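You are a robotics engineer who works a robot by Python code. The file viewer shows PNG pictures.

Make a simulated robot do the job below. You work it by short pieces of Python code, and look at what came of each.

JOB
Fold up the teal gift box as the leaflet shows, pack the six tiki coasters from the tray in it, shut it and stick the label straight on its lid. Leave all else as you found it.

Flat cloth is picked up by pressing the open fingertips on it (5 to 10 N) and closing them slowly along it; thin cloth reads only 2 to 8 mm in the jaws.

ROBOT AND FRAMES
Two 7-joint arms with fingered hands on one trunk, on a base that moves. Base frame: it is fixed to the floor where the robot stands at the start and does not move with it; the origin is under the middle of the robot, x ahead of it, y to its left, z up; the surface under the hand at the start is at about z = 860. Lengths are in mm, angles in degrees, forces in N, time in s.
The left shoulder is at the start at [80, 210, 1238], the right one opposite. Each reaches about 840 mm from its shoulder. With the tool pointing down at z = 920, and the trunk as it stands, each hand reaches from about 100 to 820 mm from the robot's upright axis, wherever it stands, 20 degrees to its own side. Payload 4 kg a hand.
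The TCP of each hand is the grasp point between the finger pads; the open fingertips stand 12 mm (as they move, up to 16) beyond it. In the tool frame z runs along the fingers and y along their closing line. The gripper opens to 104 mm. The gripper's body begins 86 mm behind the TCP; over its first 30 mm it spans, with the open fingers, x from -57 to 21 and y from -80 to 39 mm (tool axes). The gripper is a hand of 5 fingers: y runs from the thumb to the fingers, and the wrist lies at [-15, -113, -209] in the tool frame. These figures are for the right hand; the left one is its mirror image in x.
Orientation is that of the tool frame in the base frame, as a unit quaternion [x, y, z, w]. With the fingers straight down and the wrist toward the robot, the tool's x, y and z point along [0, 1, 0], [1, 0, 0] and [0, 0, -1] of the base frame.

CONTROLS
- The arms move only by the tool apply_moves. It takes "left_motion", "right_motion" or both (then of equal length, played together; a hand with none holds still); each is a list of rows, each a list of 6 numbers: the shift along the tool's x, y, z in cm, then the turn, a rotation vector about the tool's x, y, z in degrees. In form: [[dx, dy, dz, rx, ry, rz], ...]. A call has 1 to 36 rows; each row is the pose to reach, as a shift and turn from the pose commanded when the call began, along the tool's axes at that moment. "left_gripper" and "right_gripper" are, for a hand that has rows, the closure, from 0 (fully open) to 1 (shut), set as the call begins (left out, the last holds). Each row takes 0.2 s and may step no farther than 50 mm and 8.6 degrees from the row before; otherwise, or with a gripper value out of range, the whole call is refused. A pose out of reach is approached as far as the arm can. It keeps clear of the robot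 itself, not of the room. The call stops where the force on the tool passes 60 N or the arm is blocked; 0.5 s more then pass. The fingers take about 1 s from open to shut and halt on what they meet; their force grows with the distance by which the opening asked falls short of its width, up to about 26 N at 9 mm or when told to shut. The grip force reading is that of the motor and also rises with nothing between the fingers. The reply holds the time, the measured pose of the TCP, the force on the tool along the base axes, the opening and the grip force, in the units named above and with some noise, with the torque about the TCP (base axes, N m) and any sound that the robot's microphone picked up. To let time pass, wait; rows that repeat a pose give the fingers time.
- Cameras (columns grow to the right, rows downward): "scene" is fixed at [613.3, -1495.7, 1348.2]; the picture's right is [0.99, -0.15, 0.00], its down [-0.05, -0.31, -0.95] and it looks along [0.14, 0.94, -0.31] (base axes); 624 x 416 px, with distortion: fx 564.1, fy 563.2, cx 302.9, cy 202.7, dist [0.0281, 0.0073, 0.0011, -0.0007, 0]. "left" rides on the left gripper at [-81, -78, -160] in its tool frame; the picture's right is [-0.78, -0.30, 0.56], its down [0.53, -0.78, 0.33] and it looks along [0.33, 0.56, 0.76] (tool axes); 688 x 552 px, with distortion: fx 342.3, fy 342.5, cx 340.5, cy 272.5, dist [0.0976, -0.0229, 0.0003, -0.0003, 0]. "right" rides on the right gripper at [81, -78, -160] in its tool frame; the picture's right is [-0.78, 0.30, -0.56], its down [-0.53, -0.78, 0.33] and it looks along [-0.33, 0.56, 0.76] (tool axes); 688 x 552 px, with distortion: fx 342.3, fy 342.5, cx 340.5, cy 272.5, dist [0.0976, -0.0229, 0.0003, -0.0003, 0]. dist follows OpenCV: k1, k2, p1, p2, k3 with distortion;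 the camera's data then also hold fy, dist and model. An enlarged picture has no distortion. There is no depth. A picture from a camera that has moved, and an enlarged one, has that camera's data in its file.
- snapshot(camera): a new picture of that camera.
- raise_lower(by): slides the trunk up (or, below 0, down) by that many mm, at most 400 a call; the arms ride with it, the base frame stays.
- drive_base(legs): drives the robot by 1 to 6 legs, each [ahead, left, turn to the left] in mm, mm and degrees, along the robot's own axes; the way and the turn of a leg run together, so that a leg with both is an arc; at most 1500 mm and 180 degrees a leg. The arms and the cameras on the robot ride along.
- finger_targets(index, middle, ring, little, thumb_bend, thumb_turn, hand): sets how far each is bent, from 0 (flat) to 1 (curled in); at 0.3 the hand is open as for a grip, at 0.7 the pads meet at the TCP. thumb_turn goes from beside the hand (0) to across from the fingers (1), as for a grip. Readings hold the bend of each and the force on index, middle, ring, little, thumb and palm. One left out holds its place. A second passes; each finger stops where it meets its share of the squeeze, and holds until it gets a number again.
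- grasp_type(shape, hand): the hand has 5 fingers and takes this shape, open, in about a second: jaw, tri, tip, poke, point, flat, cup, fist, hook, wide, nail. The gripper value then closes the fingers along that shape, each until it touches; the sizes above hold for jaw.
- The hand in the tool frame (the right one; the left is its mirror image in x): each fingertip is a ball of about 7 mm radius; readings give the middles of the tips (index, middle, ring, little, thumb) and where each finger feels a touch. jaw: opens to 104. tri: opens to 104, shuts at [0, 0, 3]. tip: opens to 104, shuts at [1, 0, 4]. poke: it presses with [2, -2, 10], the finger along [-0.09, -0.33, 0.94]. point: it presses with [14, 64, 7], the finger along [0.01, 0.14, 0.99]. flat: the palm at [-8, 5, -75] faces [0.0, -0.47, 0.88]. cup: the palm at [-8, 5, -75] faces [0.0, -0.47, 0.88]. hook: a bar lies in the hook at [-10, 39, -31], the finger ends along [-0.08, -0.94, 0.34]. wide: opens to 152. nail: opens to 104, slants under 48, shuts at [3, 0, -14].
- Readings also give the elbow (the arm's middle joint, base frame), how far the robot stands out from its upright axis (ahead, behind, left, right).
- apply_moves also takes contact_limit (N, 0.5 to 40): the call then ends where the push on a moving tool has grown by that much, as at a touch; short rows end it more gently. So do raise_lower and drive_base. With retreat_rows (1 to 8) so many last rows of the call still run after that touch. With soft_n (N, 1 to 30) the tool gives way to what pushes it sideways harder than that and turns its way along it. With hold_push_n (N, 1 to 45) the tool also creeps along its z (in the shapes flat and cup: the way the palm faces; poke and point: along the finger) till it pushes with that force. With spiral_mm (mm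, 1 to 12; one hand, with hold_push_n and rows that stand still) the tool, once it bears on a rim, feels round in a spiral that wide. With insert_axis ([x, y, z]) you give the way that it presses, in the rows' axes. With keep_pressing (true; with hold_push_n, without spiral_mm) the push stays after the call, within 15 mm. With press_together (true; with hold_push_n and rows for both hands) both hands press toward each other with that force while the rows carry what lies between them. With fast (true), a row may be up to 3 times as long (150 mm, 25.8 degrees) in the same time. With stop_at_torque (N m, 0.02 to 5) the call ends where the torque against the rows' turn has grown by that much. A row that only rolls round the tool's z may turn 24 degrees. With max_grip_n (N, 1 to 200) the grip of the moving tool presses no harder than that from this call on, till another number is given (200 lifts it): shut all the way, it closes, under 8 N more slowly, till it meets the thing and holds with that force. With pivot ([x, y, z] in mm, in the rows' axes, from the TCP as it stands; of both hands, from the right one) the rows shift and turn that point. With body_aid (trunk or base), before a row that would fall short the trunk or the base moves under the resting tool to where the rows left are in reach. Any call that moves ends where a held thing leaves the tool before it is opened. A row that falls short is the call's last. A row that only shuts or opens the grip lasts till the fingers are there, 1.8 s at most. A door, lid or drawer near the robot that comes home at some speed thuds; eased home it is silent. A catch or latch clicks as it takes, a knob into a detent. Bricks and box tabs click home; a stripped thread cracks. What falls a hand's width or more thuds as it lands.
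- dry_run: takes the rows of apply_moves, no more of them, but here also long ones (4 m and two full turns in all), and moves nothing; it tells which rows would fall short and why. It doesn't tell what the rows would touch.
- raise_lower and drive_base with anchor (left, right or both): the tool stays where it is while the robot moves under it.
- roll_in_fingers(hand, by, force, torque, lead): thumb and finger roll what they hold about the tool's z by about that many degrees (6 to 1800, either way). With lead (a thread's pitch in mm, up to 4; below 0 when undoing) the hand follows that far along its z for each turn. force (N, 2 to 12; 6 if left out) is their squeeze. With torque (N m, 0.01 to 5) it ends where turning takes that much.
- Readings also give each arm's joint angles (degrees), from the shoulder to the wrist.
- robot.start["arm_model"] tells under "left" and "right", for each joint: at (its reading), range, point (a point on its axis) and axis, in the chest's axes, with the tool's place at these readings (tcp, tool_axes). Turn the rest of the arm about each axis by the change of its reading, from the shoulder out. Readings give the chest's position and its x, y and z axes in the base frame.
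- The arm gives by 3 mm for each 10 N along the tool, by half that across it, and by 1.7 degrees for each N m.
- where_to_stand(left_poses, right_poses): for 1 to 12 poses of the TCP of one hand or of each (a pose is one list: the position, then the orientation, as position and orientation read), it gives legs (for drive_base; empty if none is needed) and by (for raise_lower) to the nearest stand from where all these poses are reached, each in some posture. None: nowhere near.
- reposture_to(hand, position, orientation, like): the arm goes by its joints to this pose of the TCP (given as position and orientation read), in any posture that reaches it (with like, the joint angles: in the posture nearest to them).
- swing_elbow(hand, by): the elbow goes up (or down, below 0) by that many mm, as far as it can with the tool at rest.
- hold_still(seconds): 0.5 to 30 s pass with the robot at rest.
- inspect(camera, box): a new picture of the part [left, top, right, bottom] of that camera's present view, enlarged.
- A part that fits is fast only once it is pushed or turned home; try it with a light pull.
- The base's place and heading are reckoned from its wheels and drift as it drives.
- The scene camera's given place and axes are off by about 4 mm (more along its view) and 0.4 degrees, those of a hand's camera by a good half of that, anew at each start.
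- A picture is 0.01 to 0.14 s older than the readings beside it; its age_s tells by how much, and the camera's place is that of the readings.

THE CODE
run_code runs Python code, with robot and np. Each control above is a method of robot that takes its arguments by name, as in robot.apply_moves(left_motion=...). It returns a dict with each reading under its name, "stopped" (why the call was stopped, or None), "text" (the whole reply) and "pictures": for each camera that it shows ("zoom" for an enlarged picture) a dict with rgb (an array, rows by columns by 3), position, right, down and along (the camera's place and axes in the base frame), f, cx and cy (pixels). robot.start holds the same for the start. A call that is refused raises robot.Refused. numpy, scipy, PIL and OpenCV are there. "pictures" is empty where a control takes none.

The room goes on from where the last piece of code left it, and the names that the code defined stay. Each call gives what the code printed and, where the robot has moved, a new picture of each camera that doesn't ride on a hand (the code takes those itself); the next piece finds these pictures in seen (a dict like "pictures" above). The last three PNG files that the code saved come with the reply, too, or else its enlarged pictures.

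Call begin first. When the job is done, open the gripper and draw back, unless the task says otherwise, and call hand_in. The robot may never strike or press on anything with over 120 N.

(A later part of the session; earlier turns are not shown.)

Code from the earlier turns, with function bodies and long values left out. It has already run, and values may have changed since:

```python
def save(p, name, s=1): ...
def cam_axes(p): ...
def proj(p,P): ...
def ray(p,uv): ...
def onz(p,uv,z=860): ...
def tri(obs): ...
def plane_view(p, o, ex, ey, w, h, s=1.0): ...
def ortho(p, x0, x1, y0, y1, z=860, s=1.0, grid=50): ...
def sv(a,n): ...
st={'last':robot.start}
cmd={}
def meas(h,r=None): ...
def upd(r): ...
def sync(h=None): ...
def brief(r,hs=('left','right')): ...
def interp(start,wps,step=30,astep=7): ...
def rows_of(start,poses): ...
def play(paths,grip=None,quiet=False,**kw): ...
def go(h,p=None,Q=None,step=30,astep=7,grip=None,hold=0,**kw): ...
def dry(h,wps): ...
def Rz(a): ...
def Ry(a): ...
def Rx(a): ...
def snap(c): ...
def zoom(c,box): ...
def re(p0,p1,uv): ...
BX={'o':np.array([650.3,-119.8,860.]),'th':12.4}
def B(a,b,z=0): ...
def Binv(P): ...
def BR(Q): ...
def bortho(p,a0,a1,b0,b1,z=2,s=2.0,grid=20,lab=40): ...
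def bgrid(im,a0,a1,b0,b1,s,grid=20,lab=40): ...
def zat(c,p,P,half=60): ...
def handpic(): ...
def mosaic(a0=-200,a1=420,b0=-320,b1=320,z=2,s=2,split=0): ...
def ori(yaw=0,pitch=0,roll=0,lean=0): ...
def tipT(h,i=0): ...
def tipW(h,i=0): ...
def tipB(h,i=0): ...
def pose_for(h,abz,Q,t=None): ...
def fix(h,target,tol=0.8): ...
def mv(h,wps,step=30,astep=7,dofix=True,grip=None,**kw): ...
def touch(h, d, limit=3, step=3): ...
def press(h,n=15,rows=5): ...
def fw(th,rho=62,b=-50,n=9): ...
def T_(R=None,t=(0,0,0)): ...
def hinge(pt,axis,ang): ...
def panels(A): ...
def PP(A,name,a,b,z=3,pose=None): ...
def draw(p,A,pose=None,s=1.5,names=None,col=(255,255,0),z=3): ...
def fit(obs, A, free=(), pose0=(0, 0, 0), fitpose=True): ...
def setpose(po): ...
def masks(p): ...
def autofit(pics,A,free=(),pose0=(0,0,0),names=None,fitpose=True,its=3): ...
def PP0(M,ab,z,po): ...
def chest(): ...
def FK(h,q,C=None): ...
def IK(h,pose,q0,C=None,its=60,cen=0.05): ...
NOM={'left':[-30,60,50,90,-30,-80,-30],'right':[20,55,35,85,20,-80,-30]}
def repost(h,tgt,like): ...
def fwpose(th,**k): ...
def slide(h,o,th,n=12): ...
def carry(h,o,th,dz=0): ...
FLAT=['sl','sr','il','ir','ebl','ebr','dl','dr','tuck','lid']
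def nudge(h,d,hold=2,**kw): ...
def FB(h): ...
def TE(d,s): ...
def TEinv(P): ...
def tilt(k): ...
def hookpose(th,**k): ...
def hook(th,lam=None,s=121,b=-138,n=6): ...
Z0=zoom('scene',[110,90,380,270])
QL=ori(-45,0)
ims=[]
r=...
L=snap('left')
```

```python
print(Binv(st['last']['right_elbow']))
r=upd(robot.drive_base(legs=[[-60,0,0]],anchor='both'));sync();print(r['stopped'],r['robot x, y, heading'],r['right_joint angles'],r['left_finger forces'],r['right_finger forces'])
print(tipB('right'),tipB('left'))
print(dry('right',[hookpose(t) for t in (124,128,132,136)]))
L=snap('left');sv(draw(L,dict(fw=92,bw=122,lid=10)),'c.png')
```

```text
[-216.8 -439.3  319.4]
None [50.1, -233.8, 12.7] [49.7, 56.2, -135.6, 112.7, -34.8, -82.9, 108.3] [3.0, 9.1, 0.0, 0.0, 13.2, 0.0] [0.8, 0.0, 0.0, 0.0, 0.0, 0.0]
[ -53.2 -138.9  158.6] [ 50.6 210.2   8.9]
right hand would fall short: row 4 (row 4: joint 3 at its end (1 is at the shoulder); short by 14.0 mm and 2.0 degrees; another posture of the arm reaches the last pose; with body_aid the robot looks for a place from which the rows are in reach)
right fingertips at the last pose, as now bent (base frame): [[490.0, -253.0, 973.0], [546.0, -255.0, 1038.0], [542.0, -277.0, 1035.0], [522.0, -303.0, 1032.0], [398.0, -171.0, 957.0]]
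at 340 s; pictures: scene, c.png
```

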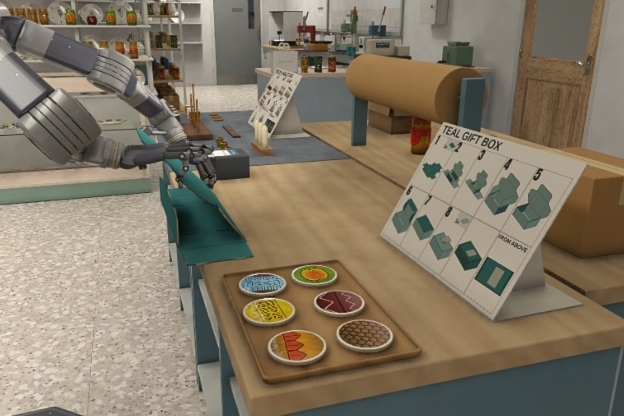

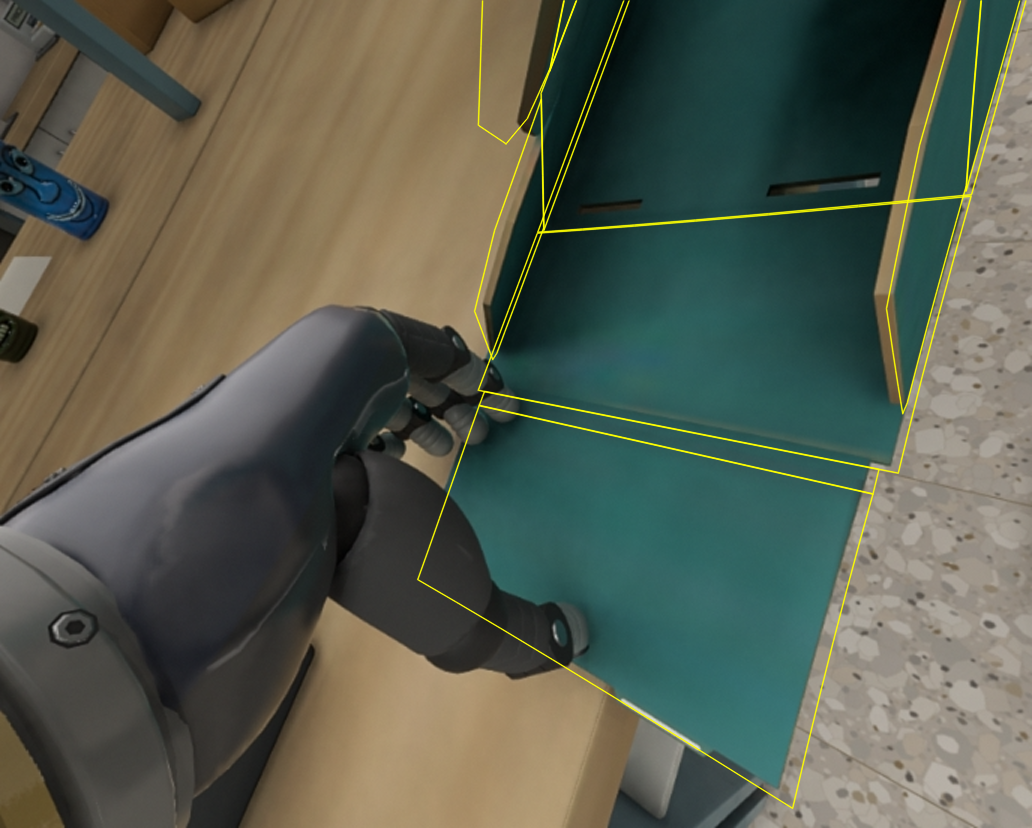

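```python
r=play({'right':interp(cmd['right'],[hookpose(t) for t in (123,127)],step=8)},quiet=True);print(tipB('right'),r['right_finger forces'])
L0p=snap('left');sv(draw(L0p,dict(fw=92,bw=132,lid=10)),'a.png')
r=play({'right':interp(cmd['right'],[hookpose(t) for t in range(122,60,-5)],step=10)},quiet=True);print(r['right_finger forces'])
Z0=zoom('scene',[110,90,380,270]);sv(draw(Z0,dict(fw=92,bw=90,lid=0),s=2),'b.png')
L=snap('left');sv(draw(L,dict(fw=92,bw=90,lid=0)),'c.png')
```

```text
[ -72.3 -136.3  138. ] [1.1, 0.0, 0.0, 0.0, 0.0, 0.1]
[0.0, 0.1, 0.0, 0.1, 0.2, 0.0]
at 347 s; pictures: scene, a.png, b.png, c.png
```

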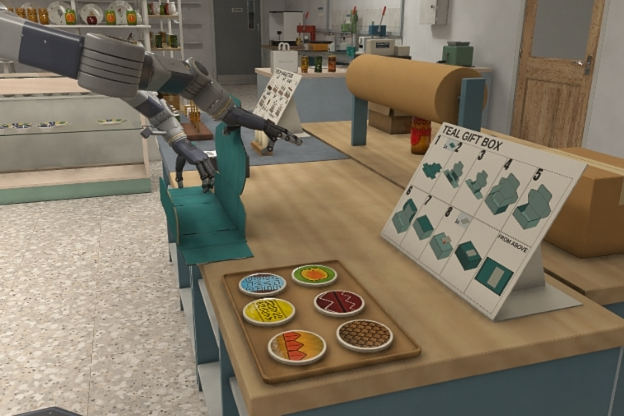

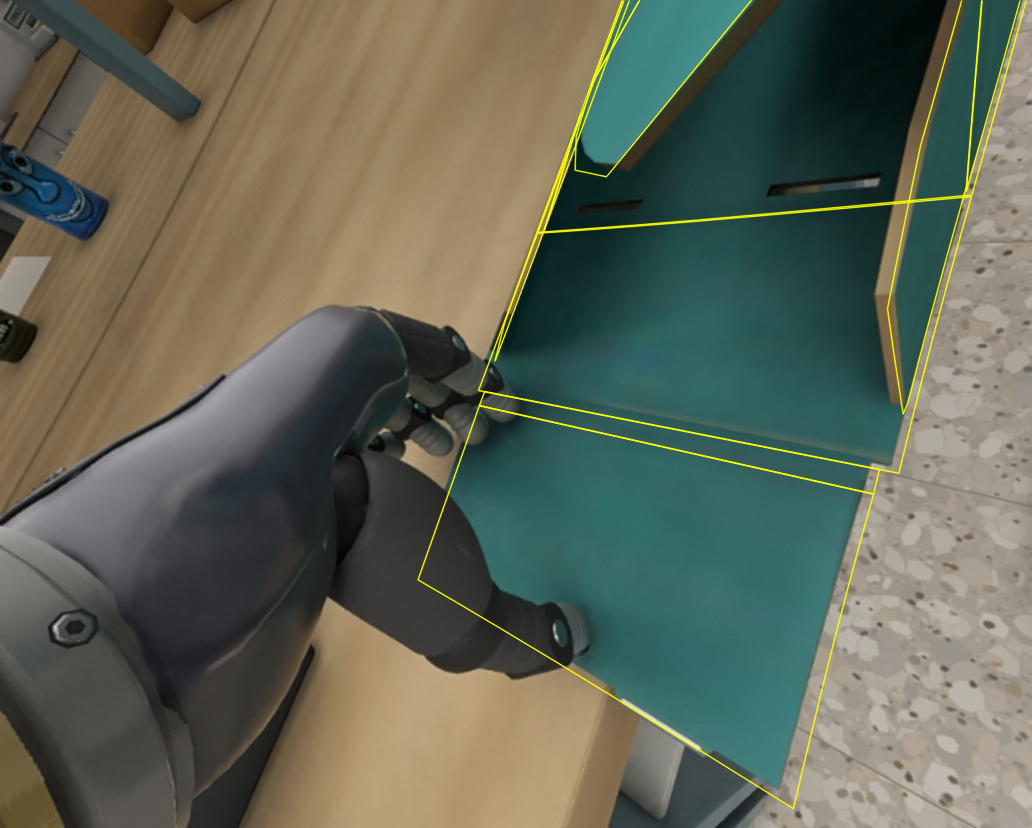

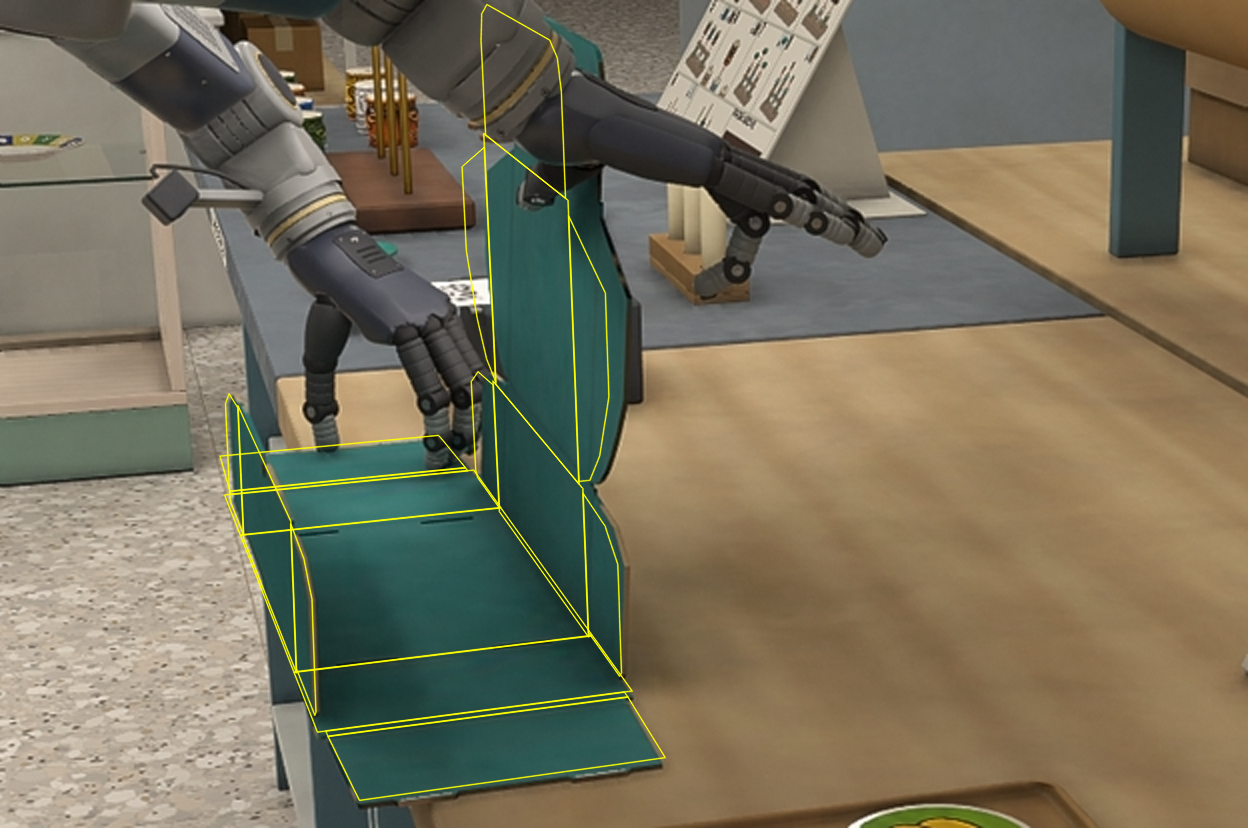

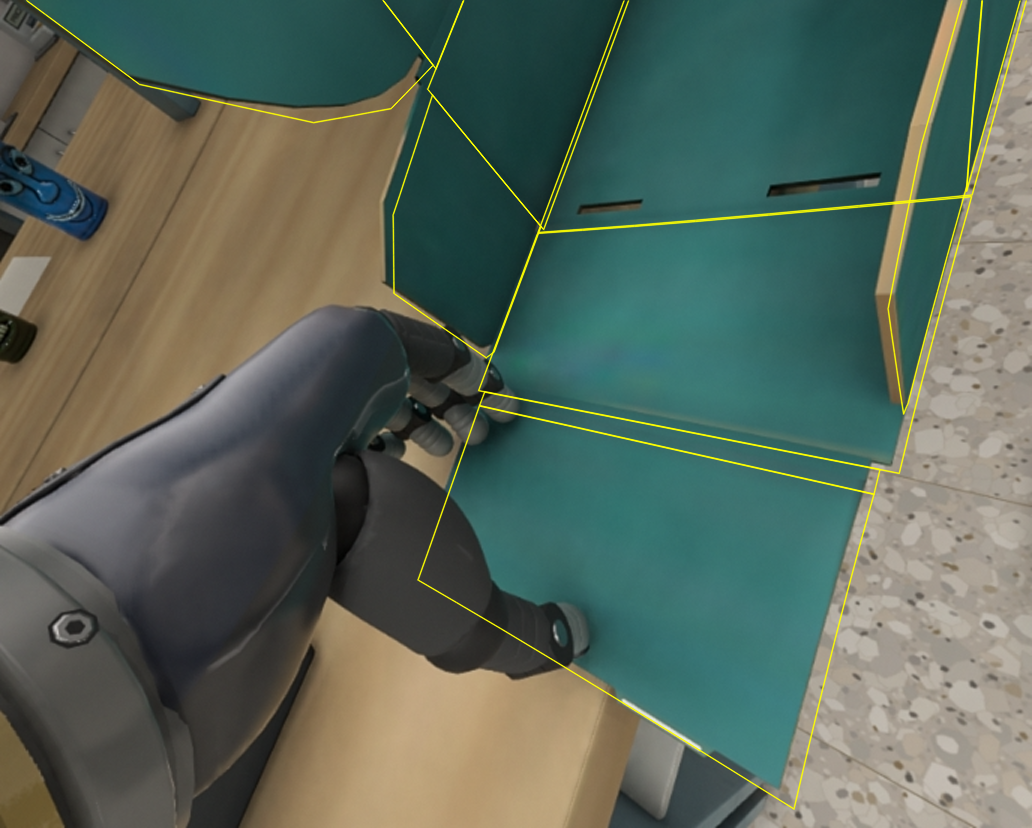

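```python
r=play({'right':interp(cmd['right'],[hookpose(70)],step=8)},quiet=True);print(r['right_finger forces'])
r=nudge('right',[0,-200,20],step=25,hold=0)
mv('right',[(B(-90,-260,240),ori(15,10))],dofix=False)
r=upd(robot.grasp_type(shape='poke',hand='right'))
tgt=cmd['right'];q,e1,e2,_=IK('right',tgt,NOM['right']);print(q,e1,e2)
sync('left')
mv('left',[(cmd['left'][0]+[0,0,110],cmd['left'][1]),(B(-70,250,220),ori(-15,10))],dofix=False)
L=snap('left');R=snap('right')
A=dict(fw=92,bw=90,lid=0)
po,A=autofit([L,R],A,['bw','lid'],names=FLAT);setpose(po);print(TEinv(BX['o']))
sv(draw(L,A),'a.png');sv(draw(R,A),'b.png');sv(draw(zoom('scene',[110,90,380,270]),A,s=2),'c.png')
```

```text
[0.0, 0.1, 0.0, 0.0, 0.0, 0.0]
right tip [ -76.2 -254.   255.8] F [ 1.   0.6 -0.7] J [  84.2   90.1 -106.2  129.5   42.7  -41.9   53.1] elbow [-414.1 -541.7  489. ]
[ 11.7  11.5   8.9 128.3  22.8 -97.9 -22.6] 0.029908091493107653 0.007795065424818341
left tip [-35.1 236.4 214.4] F [-0.3 -0.8 -0.2] J [ -29.7   88.1  110.6  117.2  -34.4  -89.7 -113.4] elbow [-192.1   18.4  483.4]
pose [-1.4 -2.  -0.3] {'bw': 85.5, 'lid': 2.0} n [70, 76] med 1.15
BX {'o': array([ 551. , -101.3,  860. ]), 'th': np.float64(10.892481450156419)}
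[27.2  4.2  0. ]
at 357 s; pictures: scene, a.png, b.png, c.png
```

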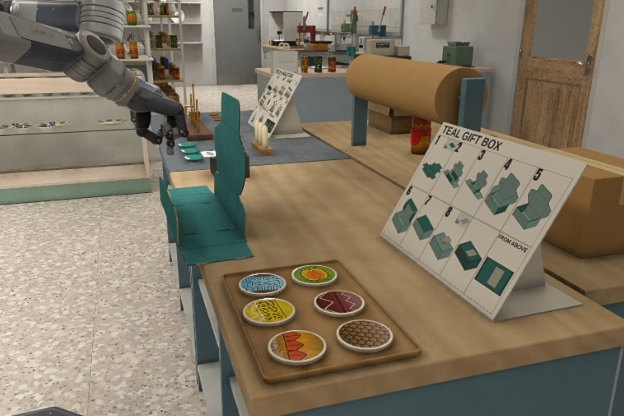

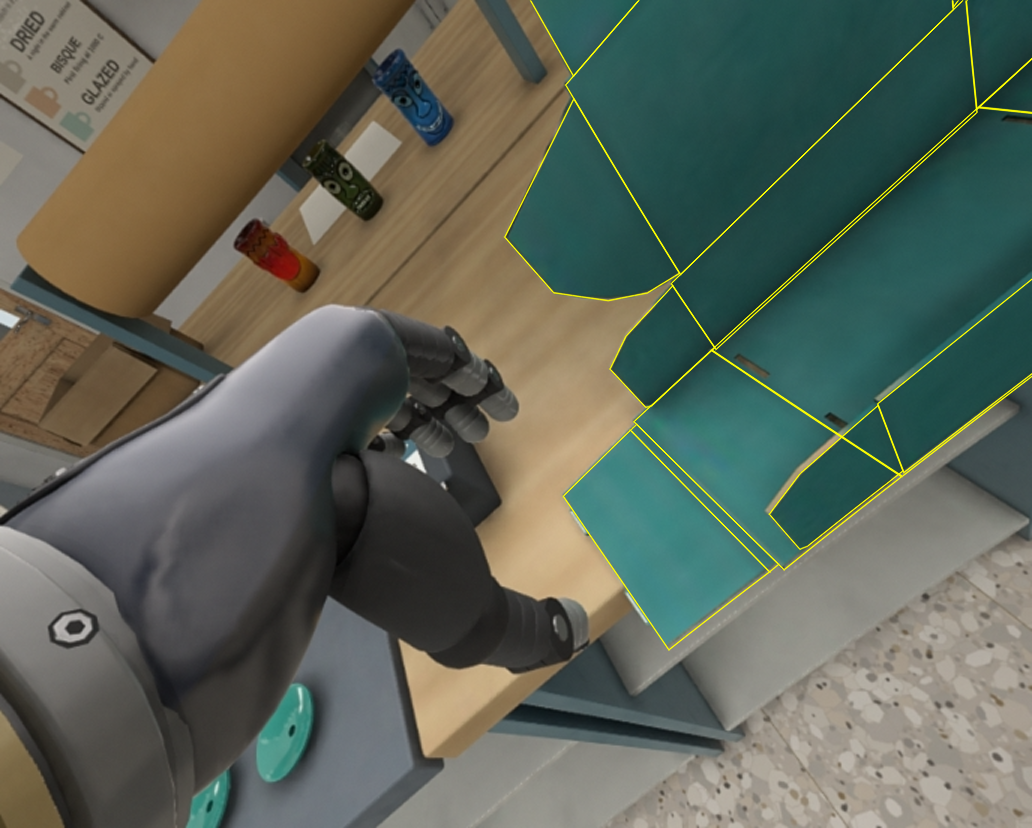

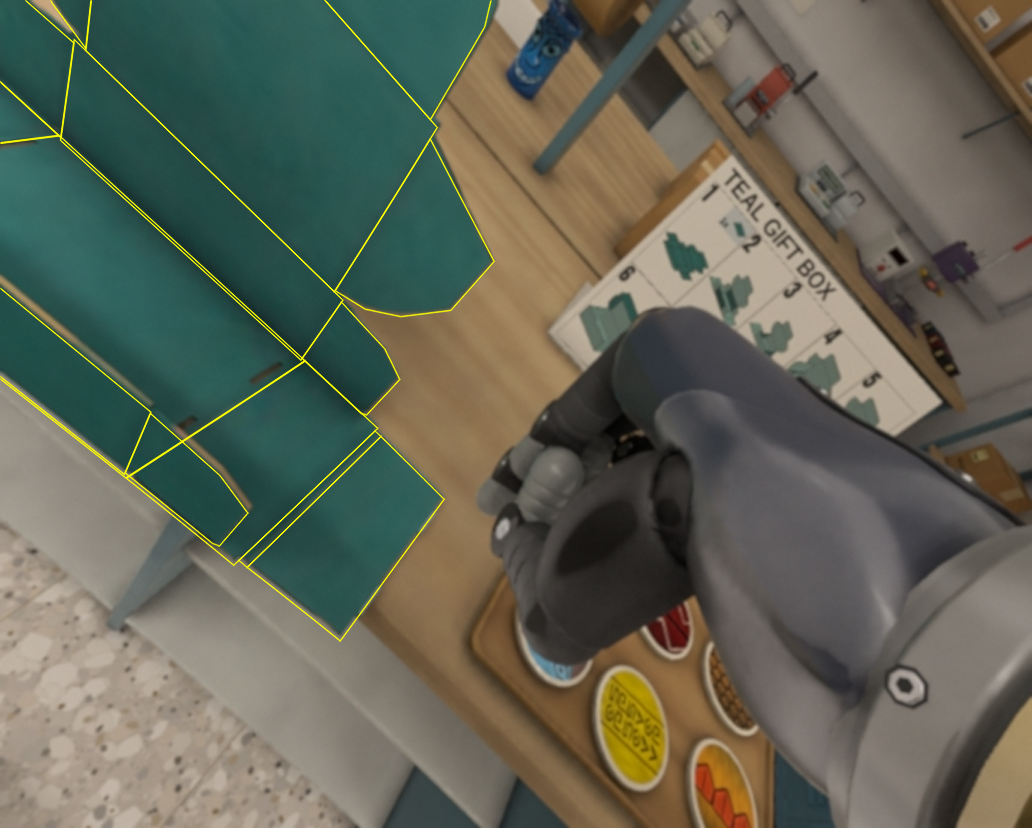

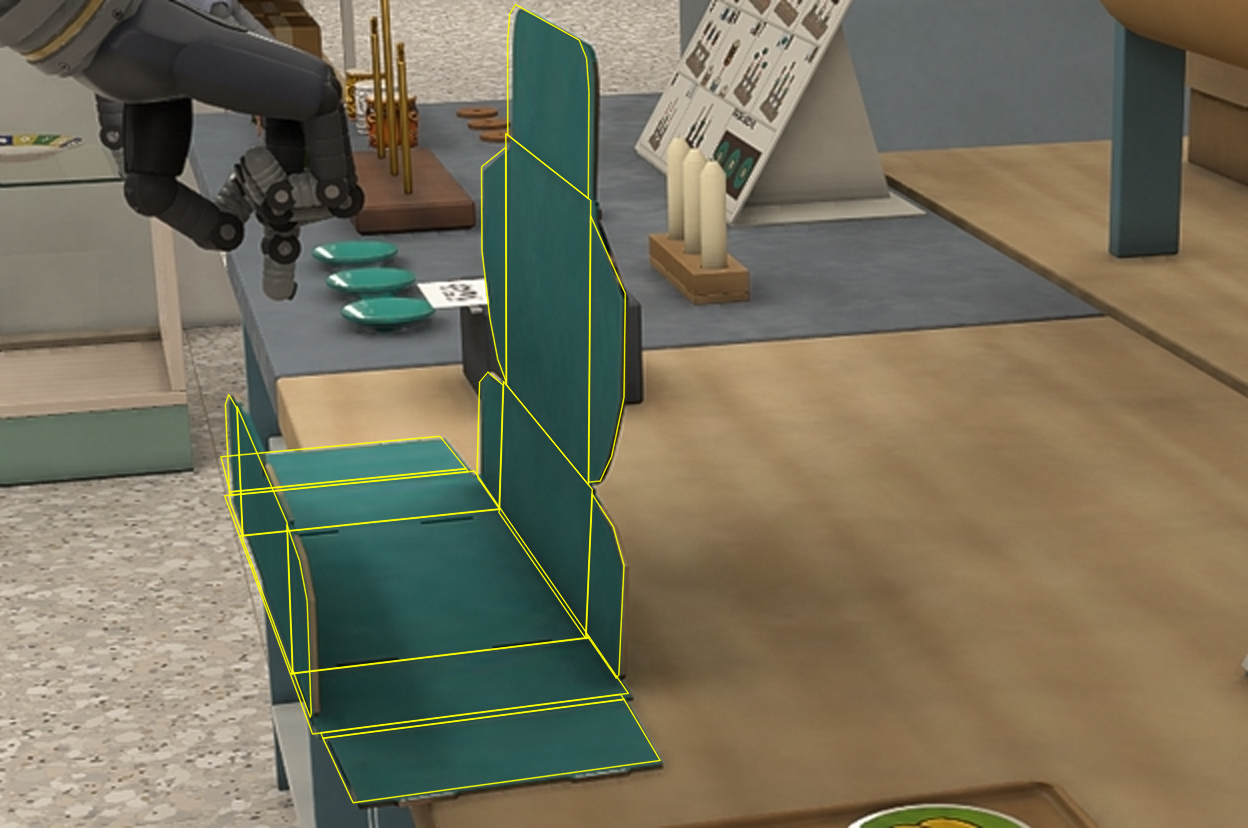

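```python
from matplotlib.path import Path as MPath
```

```text
Traceback (most recent call last):
  File "code45", line 2, in <module>
    from matplotlib.path import Path as MPath
ModuleNotFoundError: No module named 'matplotlib'
at 357 s; pictures: none, as the robot has not moved
```

```python
def caps(pts,r): 
    out=[]
    for i in range(len(pts)-1):
        a,b=np.array(pts[i],float),np.array(pts[i+1],float)
        out+=[np.r_[a+(b-a)*t,r] for t in np.linspace(0,1,max(2,int(np.linalg.norm(b-a)/6)))]
    return out
def handmodel(shape,h='right',w=104):
    M={}
    M['palm']=sum([caps([(x,22-(8 if x<-40 else 0),-80),(x*0.8,-60,-128)],15) for x in(8,-10,-28,-43)],[])
    M['wrist']=caps([(-15,-75,-150),(-15,-113,-209)],42)
    M['cam']=caps([(81,-80,-165),(82,-88,-175)],22)+caps([(75,-85,-170),(20,-85,-170)],9)
    curl=caps([(-10,27,-72),(-10,33,-32),(-10,8,-33),(-9,-5,-50)],8.5)+caps([(-27,24,-75),(-26,28,-38),(-25,3,-40),(-24,-9,-58)],8.5)+caps([(-44,15,-82),(-41,18,-48),(-39,-2,-48),(-37,-9,-63)],8.5)
    if shape=='poke':
        M['index']=caps([(7,27,-72),(5,25,-35),(3,10,-15)],8.5);M['tip']=caps([(3,8,-12),(2,1,3)],7);M['curl']=curl
        M['thumb']=caps([(5,-40,-100),(5,-43,-58)],13)+caps([(5,-43,-58),(5,-20,-30),(6,-3,-41)],9)
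    if shape=='point':
        M['index']=caps([(7,27,-72),(12,53,-42),(13,61,-20)],8.5);M['tip']=caps([(13,61,-16),(14,63,0)],7);M['curl']=curl
        M['thumb']=caps([(5,-38,-100),(10,-20,-55)],13)+caps([(10,-20,-55),(16,10,-32),(18,31,-28)],9)
    if shape=='jaw':
        k=w/104;y=7+52*k
        M['index']=caps([(7,27,-72),(6,28+24*k,-36-6*k),(6,14+43*k,-16)],8.5)+caps([(-10,27,-72),(-11,28+24*k,-36-6*k),(-11,14+43*k,-16)],8.5)+caps([(-27,24,-75),(-28,27+24*k,-38-6*k),(-28,14+43*k,-19)],8.5)+caps([(-44,15,-82),(-43,22+22*k,-52),(-43,y,-14-5*k)],8.5)
        M['tip']=caps([(6,12+45*k,-12),(6,y,3)],7)+caps([(-11,12+45*k,-12),(-11,y,4)],7)+caps([(-28,12+45*k,-15),(-28,y,0)],7)
        M['thumb']=caps([(5,-40,-100),(2,-36-16*k,-58)],13)+caps([(2,-36-16*k,-58),(0,-20-39*k,-20)],9);M['ttip']=caps([(0,-18-41*k,-17),(0,-y,2)],7.5)
    M={k:np.array(v) for k,v in M.items()}
    if h=='left':
        for v in M.values(): v[:,0]*=-1
    return M
def seg_d(P,a,b):
    ab=b-a;t=np.clip(((P-a)@ab)/(ab@ab),0,1);return np.linalg.norm(P-a-t[:,None]*ab,axis=1)
def inpoly(P,poly):
    poly=np.array(poly,float);c=np.zeros(len(P),bool)
    for i in range(len(poly)):
        a,b=poly[i],poly[i-1]
        if a[1]!=b[1]: c^=((a[1]>P[:,1])!=(b[1]>P[:,1]))&(P[:,0]<(b[0]-a[0])*(P[:,1]-a[1])/(b[1]-a[1])+a[0])
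    return c
def hand_pts(HM,pose):
    return {k:(Rz(-BX['th']).apply(pose[0]+pose[1].apply(v[:,:3])-BX['o']),v[:,3]) for k,v in HM.items()}
def clear(HM,pose,A,thr=5,other=None):
    out=[];HP=hand_pts(HM,pose);PN=panels(A)
    for k,(W,r) in HP.items():
        for n,(M,poly) in PN.items():
            Lc=(W-M[:3,3])@M[:3,:3];poly=np.array(poly,float)
            d2=np.min([seg_d(Lc[:,:2],poly[i],poly[i-1]) for i in range(len(poly))],0);d2[inpoly(Lc[:,:2],poly)]=0
            d=(np.hypot(d2,Lc[:,2]-1.5)-1.5-r).min()
            if d<thr: out.append('%s-%s %.0f'%(k,n,d))
        on=np.array([TEinv(B(*w))[0] for w in W])
        d=(np.where(on>0,W[:,2],np.hypot(on,np.maximum(W[:,2],0)))-r).min()
        if d<thr: out.append('%s-table %.0f'%(k,d))
        if other is not None:
            for k2,(W2,r2) in hand_pts(*other).items():
                d=(np.linalg.norm(W[:,None]-W2[None],axis=2)-r[:,None]-r2[None]).min()
                if d<thr+15: out.append('%s-OTHER.%s %.0f'%(k,k2,d))
    return out
TP={'right':{'point':np.array([14.3,62.7,0.2]),'poke':np.array([2,1,2.6])},'left':{'point':np.array([-14.3,62.7,0.2]),'poke':np.array([-2,1,2.6])}}
def earpose(h,fb,psi,rho=52,z=48):
    s=1 if h=='left' else -1;f=-1 if fb=='f' else 1;t=np.radians(psi)
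    a=f*(78.5-rho*np.sin(t)+8.5*np.cos(t));b=s*(115+rho*np.cos(t)+8.5*np.sin(t))
    if fb=='b': yaw=np.interp(psi,[0,75,132],[98,48,45]);pit=np.interp(psi,[0,60,132],[35,25,15])
    else: yaw=np.interp(psi,[0,90,132],[35,65,75]);pit=np.interp(psi,[0,60,132],[25,20,10])
    return pose_for(h,(a,b,z),ori(-s*yaw,pit),TP[h]['point'])
HMr=handmodel('point');A=dict(fw=92,bw=87,lid=2)
hold=pose_for('left',(22,40,10),ori(-65,15),TP['left']['poke']);HH=(handmodel('poke','left'),hold)
print('hold',clear(*HH,A))
for fb in 'bf':
    for psi in(-15,0,20,40,60,90,110,135):
        AA=dict(A);AA['e'+fb+'r']=max(psi,0)
        if fb=='f':AA['ebr']=92
        print(fb,psi,clear(HMr,earpose('right',fb,psi),AA,other=HH))
print(dry('right',[earpose('right','b',p) for p in(-15,0,40,90,135)]))
print(dry('right',[earpose('right','f',p) for p in(-15,0,40,90,135)]))
print(Binv(st['last']['chest position']))
```

```text
hold ['tip-base -0', 'tip-table 3']
b -15 []
b 0 ['index-ebr -1', 'tip-ebr -2']
b 20 ['index-ebr 0', 'tip-ebr -2']
b 40 ['index-ebr 2', 'tip-ebr -1']
b 60 ['index-ebr 3', 'tip-ebr -1']
b 90 ['tip-ebr 0']
b 110 ['tip-ebr 1']
b 135 ['tip-ebr 1']
f -15 []
f 0 ['tip-efr 2']
f 20 ['tip-efr 2']
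f 40 ['tip-efr 1']
f 60 ['tip-efr 1']
f 90 ['tip-efr -0']
f 110 ['index-efr 3', 'tip-efr -1']
f 135 ['index-efr 0', 'tip-efr -1']
right hand would fall short: row 1, 2, 3 (row 1: joint 4 at its end (1 is at the shoulder); short by 71.0 mm and 19.0 degrees; another posture of the arm reaches the last pose; with body_aid the robot looks for a place from which the rows are in reach)
right fingertips at the last pose, as now bent (base frame): [[577.0, -234.0, 890.0], [577.0, -254.0, 937.0], [588.0, -267.0, 944.0], [595.0, -277.0, 950.0], [566.0, -244.0, 931.0]]
every row is in reach
right fingertips at the last pose, as now bent (base frame): [[539.0, -253.0, 895.0], [549.0, -267.0, 943.0], [564.0, -272.0, 951.0], [576.0, -276.0, 957.0], [534.0, -264.0, 938.0]]
[-514.1  -37.3  487.6]
at 357 s; pictures: scene
```

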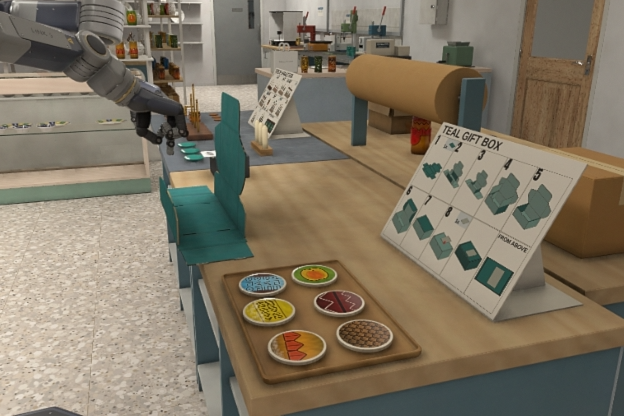

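```python
mv('right',[(B(-70,-330,260),ori(30,15))],dofix=False)
r=upd(robot.grasp_type(shape='point',hand='right'));r=upd(robot.grasp_type(shape='poke',hand='left'))
mv('left',[(B(-70,270,290),ori(-25,15))],dofix=False)
r=upd(robot.raise_lower(by=-110));print(r['stopped'])
r=upd(robot.drive_base(legs=[[55,25,0]]));sync();print(r['stopped'],Binv(r['chest position']))
L=snap('left');R=snap('right')
po,A=autofit([L,R],A,['bw','lid'],names=FLAT);setpose(po);print(TEinv(BX['o']))
sv(draw(L,A),'a.png');sv(draw(R,A),'b.png')
print(dry('right',[earpose('right','b',p) for p in(-15,0,40,90,135)]))
hold=pose_for('left',(22,40,10),ori(-65,15),TP['left']['poke'])
print(dry('left',[pose_for('left',(10,60,130),ori(-65,15)),hold]))
```

```text
right tip [ -70.9 -324.3  256. ] F [-0.3 -0.  -0.7] J [ 84.5  33.9 -54.  114.6  65.9 -85.5 -28.9] elbow [-424.  -398.3  227.4]
left tip [-71.4 270.3 276.7] F [-0.5  0.2 -0.8] J [ -20.    94.9  100.4  114.2  -45.9 -105.8 -118.7] elbow [-165.1   63.5  513.2]
None
None [-456.7   -7.3  375.5]
pose [-0.   0.6 -0.4] {'bw': 87.2, 'lid': 0.0} n [64, 67] med 1.61
BX {'o': array([ 550.9, -100.7,  860. ]), 'th': np.float64(10.466062233096252)}
[27.2  4.8  0. ]
right hand would fall short: row 1, 2 (row 1: joint 4 at its end (1 is at the shoulder); short by 18.0 mm and 6.0 degrees; another posture of the arm reaches the last pose; with body_aid the robot looks for a place from which the rows are in reach)
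right fingertips at the last pose, as now bent (base frame): [[599.0, -182.0, 904.0], [572.0, -259.0, 945.0], [583.0, -271.0, 950.0], [592.0, -280.0, 954.0], [575.0, -207.0, 926.0]]
every row is in reach
left fingertips at the last pose, as now bent (base frame): [[565.0, -59.0, 870.0], [563.0, -38.0, 917.0], [573.0, -25.0, 924.0], [582.0, -15.0, 931.0], [552.0, -49.0, 912.0]]
at 369 s; pictures: scene, a.png, b.png
```

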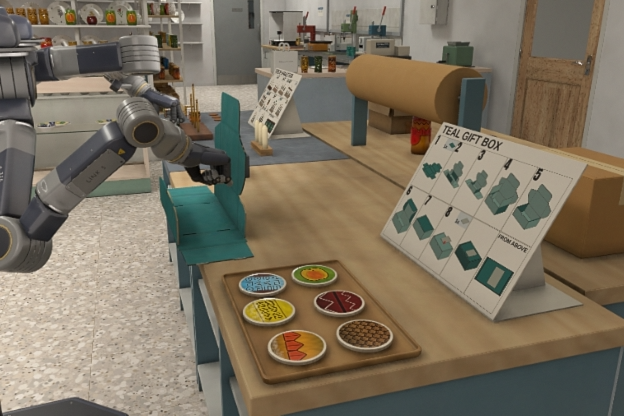

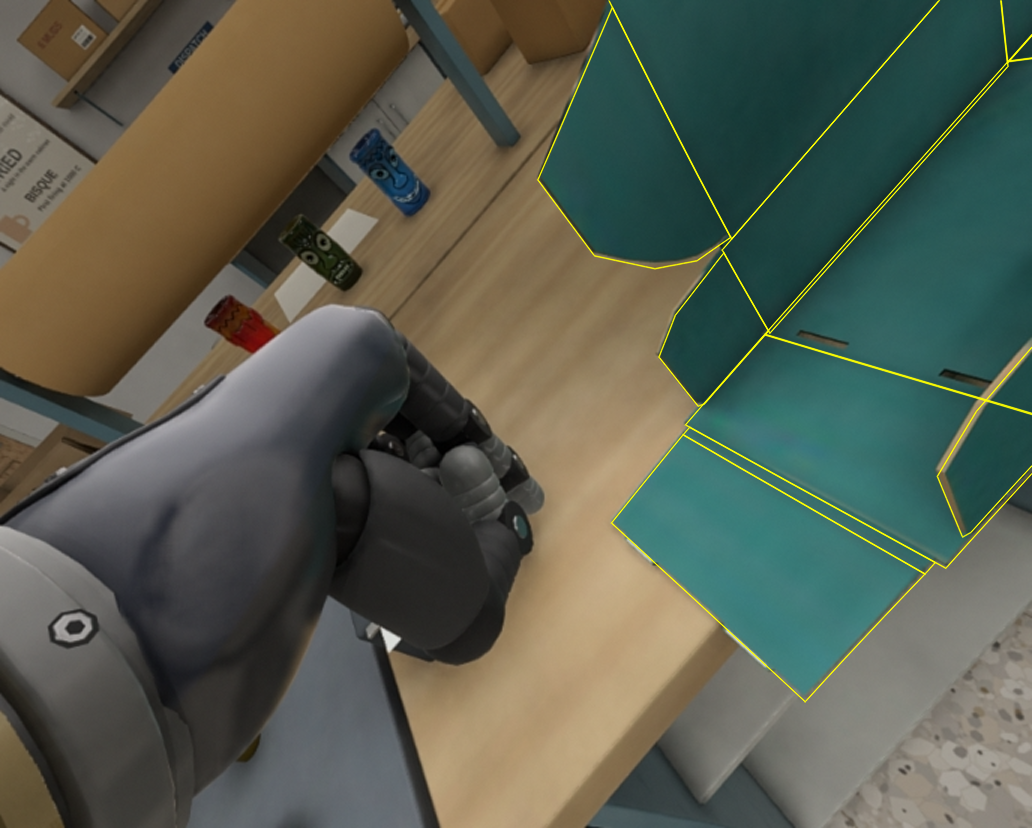

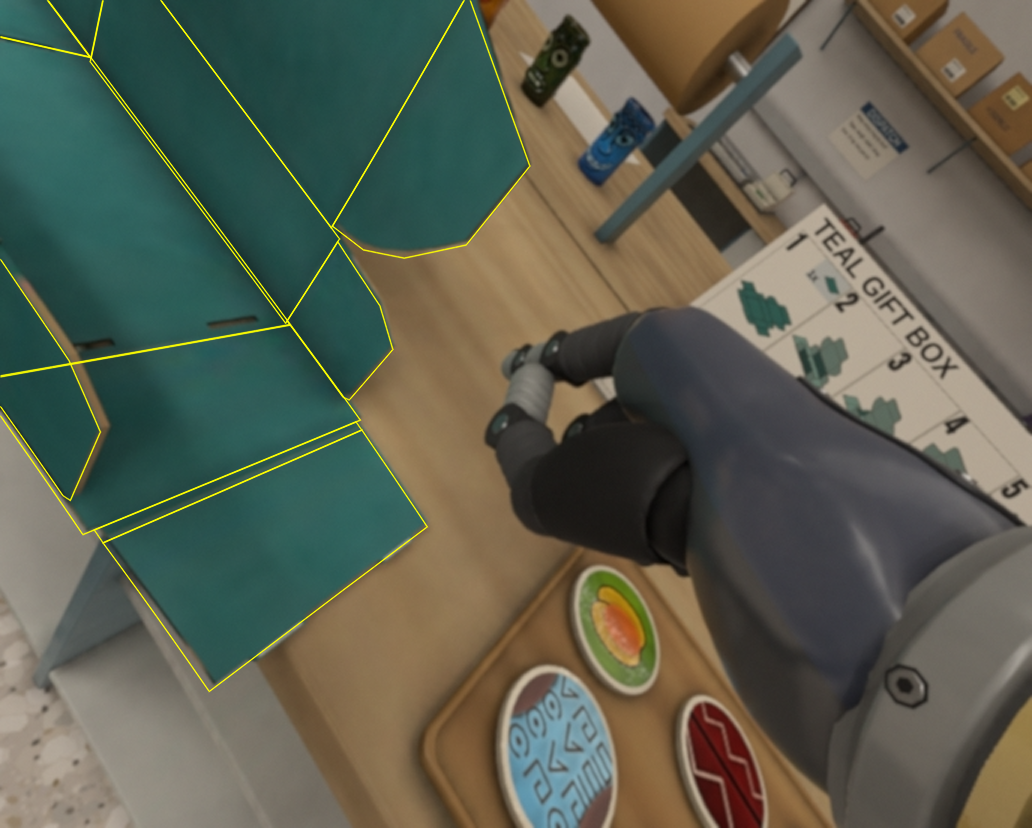

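```python
def earpose(h,fb,psi,rho=None,z=48):
    s=1 if h=='left' else -1;f=-1 if fb=='f' else 1;t=np.radians(psi)
    if rho is None: rho=np.interp(psi,[0,60],[57,52])
    a=f*(78.5-rho*np.sin(t)+8.5*np.cos(t));b=s*(115+rho*np.cos(t)+8.5*np.sin(t))
    if fb=='b': yaw=np.interp(psi,[0,10,75,132],[84,84,48,45]);pit=np.interp(psi,[0,60,132],[32,25,15])
    else: yaw=np.interp(psi,[0,90,132],[35,65,75]);pit=np.interp(psi,[0,60,132],[25,20,10])
    return pose_for(h,(a,b,z),ori(-s*yaw,pit),TP[h]['point'])
def off(pose,d): return (pose[0]+Rz(BX['th']).apply(d),pose[1])
e0=earpose('right','b',-12)
for psi in(-12,0,20,40):
    AA=dict(A);AA['ebr']=max(psi,0);print(psi,clear(HMr,earpose('right','b',psi),AA))
print(dry('right',[off(e0,[-40,-70,40]),off(e0,[0,-50,0]),e0]+[earpose('right','b',p) for p in(0,40,90,135)]))
mv('left',[pose_for('left',(0,80,150),ori(-65,15)),pose_for('left',(22,40,110),ori(-65,15)),off(hold,[0,0,15])])
r=touch('left',[0,0,-25],3)
r=press('left',18)
mv('right',[off(e0,[-40,-70,40]),off(e0,[0,-50,0])])
mv('right',[e0],step=10)
R=snap('right');sv(draw(R,A),'b.png');sv(draw(zoom('scene',[110,90,380,270]),A,s=1.5),'c.png')
```

```text
-12 []
0 ['index-ebr -4', 'tip-ebr -2']
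20 ['index-ebr -1', 'tip-ebr -1']
40 ['index-ebr 1', 'tip-ebr -1']
every row is in reach
right fingertips at the last pose, as now bent (base frame): [[599.0, -182.0, 904.0], [572.0, -259.0, 945.0], [583.0, -271.0, 950.0], [592.0, -280.0, 954.0], [575.0, -207.0, 926.0]]
left tip [21.6 40.5 24.5] F [ 0.7 -0.6  0.3] J [ -44.8   84.2  121.9   89.8  -38.   -88.2 -130.2] elbow [-181.2  -13.8  356.9]
L p [567.3 -54.7 872.6] cmd-p [0. 0. 0.] dR 0.0 F [0.4 0.4 0.1] w 0.2 ff [0.1 0.1 0.  0.  0.  0. ]
STOPPED: stopped in row 7 (left hand): the force on the tool changed by as much as was asked; the commanded pose now lies on the row's line, as far along as the tool got
  >> left joints allow a turn about the tool's z of: [90.0, -60.0] | stopped in row 7 (left hand): the force on the tool changed by as much as was asked; the commanded pose now lies on the row's line, as far along as the tool got
left touch tip [23.8 39.7  9.4]
L p [568.  -55.3 872.3] cmd-p [0. 0. 0.] dR 0.0 F [-0.8  1.1 18. ] w 0.2 ff [17.7  0.   0.1  0.1  0.1  0.1]
  >> left joints allow a turn about the tool's z of: [90.0, -70.0]
tip [22.7 39.3  9.9]
right tip [  98.3 -222.4   42.5] F [ 0.5 -0.2  0.1] J [  36.7   60.9  -45.    13.6  104.6  -98.8 -114.9] elbow [-170.8 -374.7  222. ]
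right tip [  99.2 -170.3   42.1] F [ 0.7  0.7 -0.1] J [  38.    54.5  -47.7   28.6  105.7  -92.1 -106.3] elbow [-190.4 -367.3  192.3]
at 384 s; pictures: scene, b.png, c.png
```

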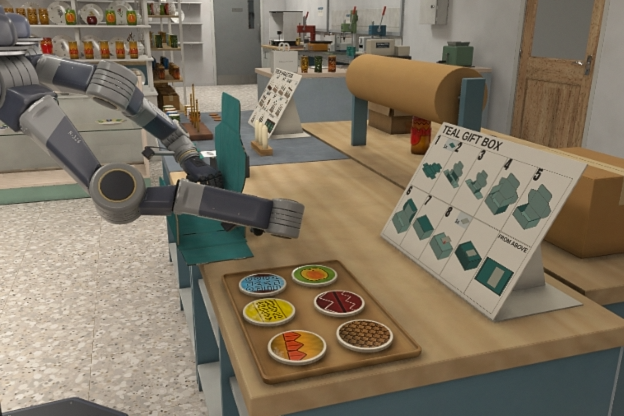

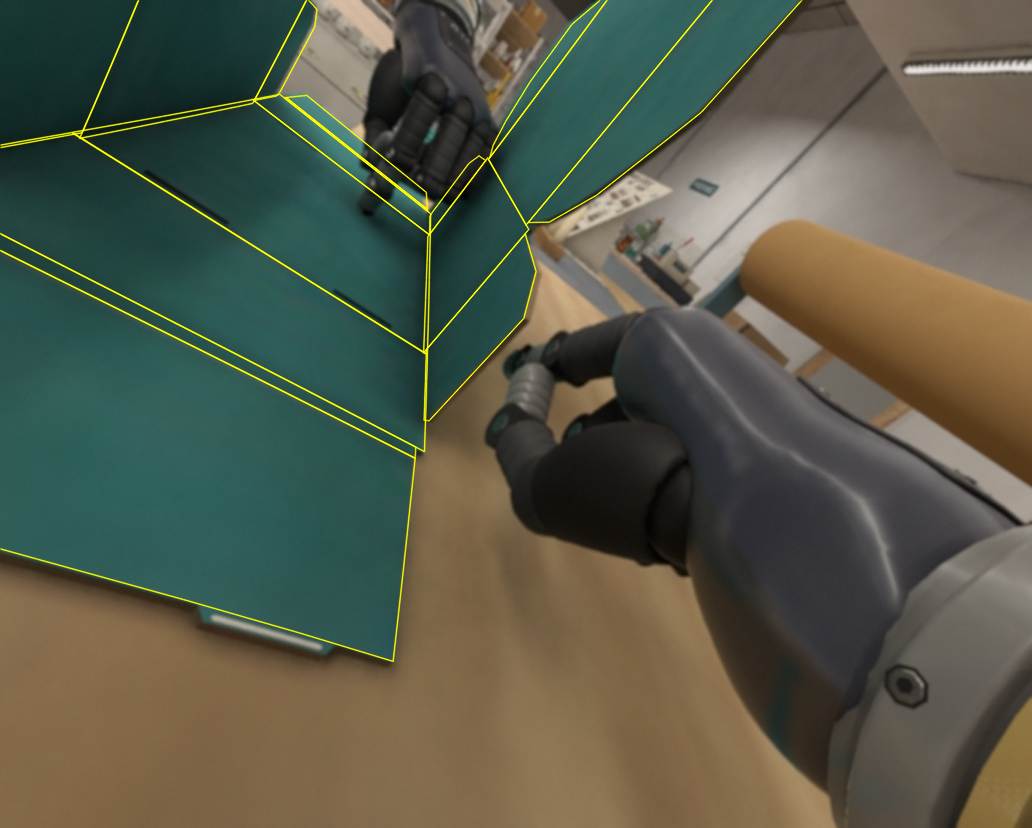

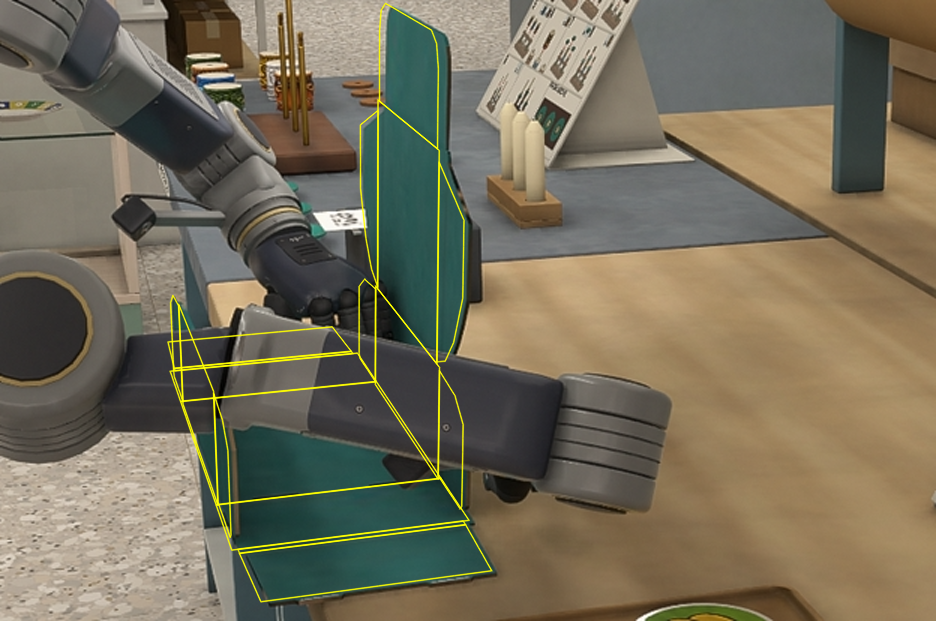

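```python
print(tipT('right'))
def sweep_ear(h,fb,top=134,back=70):
    for seg in ([-5,0,8,16,24,32,40],[48,56,64,72,80,90],[100,110,118,126,top]):
        r=play({h:interp(cmd[h],[earpose(h,fb,p) for p in seg],step=8)},quiet=True)
        print(seg[-1],tipB(h),r[h+'_finger forces'],FB(h))
        if r['stopped'] or 'short' in r['text']: return None
    P0=snap(h)
    r=play({h:interp(cmd[h],[earpose(h,fb,p) for p in np.linspace(top-10,back,6)],step=10)},quiet=True);print(r[h+'_finger forces'])
    return P0
P0=sweep_ear('right','b')
sv(draw(P0,dict(A,ebr=134)),'a.png')
A['ebr']=92
R=snap('right');sv(draw(R,A),'b.png');L=snap('left');sv(draw(L,A),'c.png')
```

```text
[13.7 58.8  3.5]
40 [  48.9 -164.4   46.2] [1.3, 0.0, 0.0, 0.0, 0.0, 0.0] [ 1.6 -0.7  1.1]
90 [  25.5 -125.9   46.9] [0.9, 0.0, 0.0, 0.1, 0.0, 0.1] [ 0.3 -1.1 -0.1]
134 [ 33.  -84.6  46.4] [1.2, 0.0, 0.1, 0.0, 0.0, 0.1] [-1.  -1.  -0.3]
[0.0, 0.0, 0.0, 0.0, 0.0, 0.1]
at 394 s; pictures: scene, a.png, b.png, c.png
```

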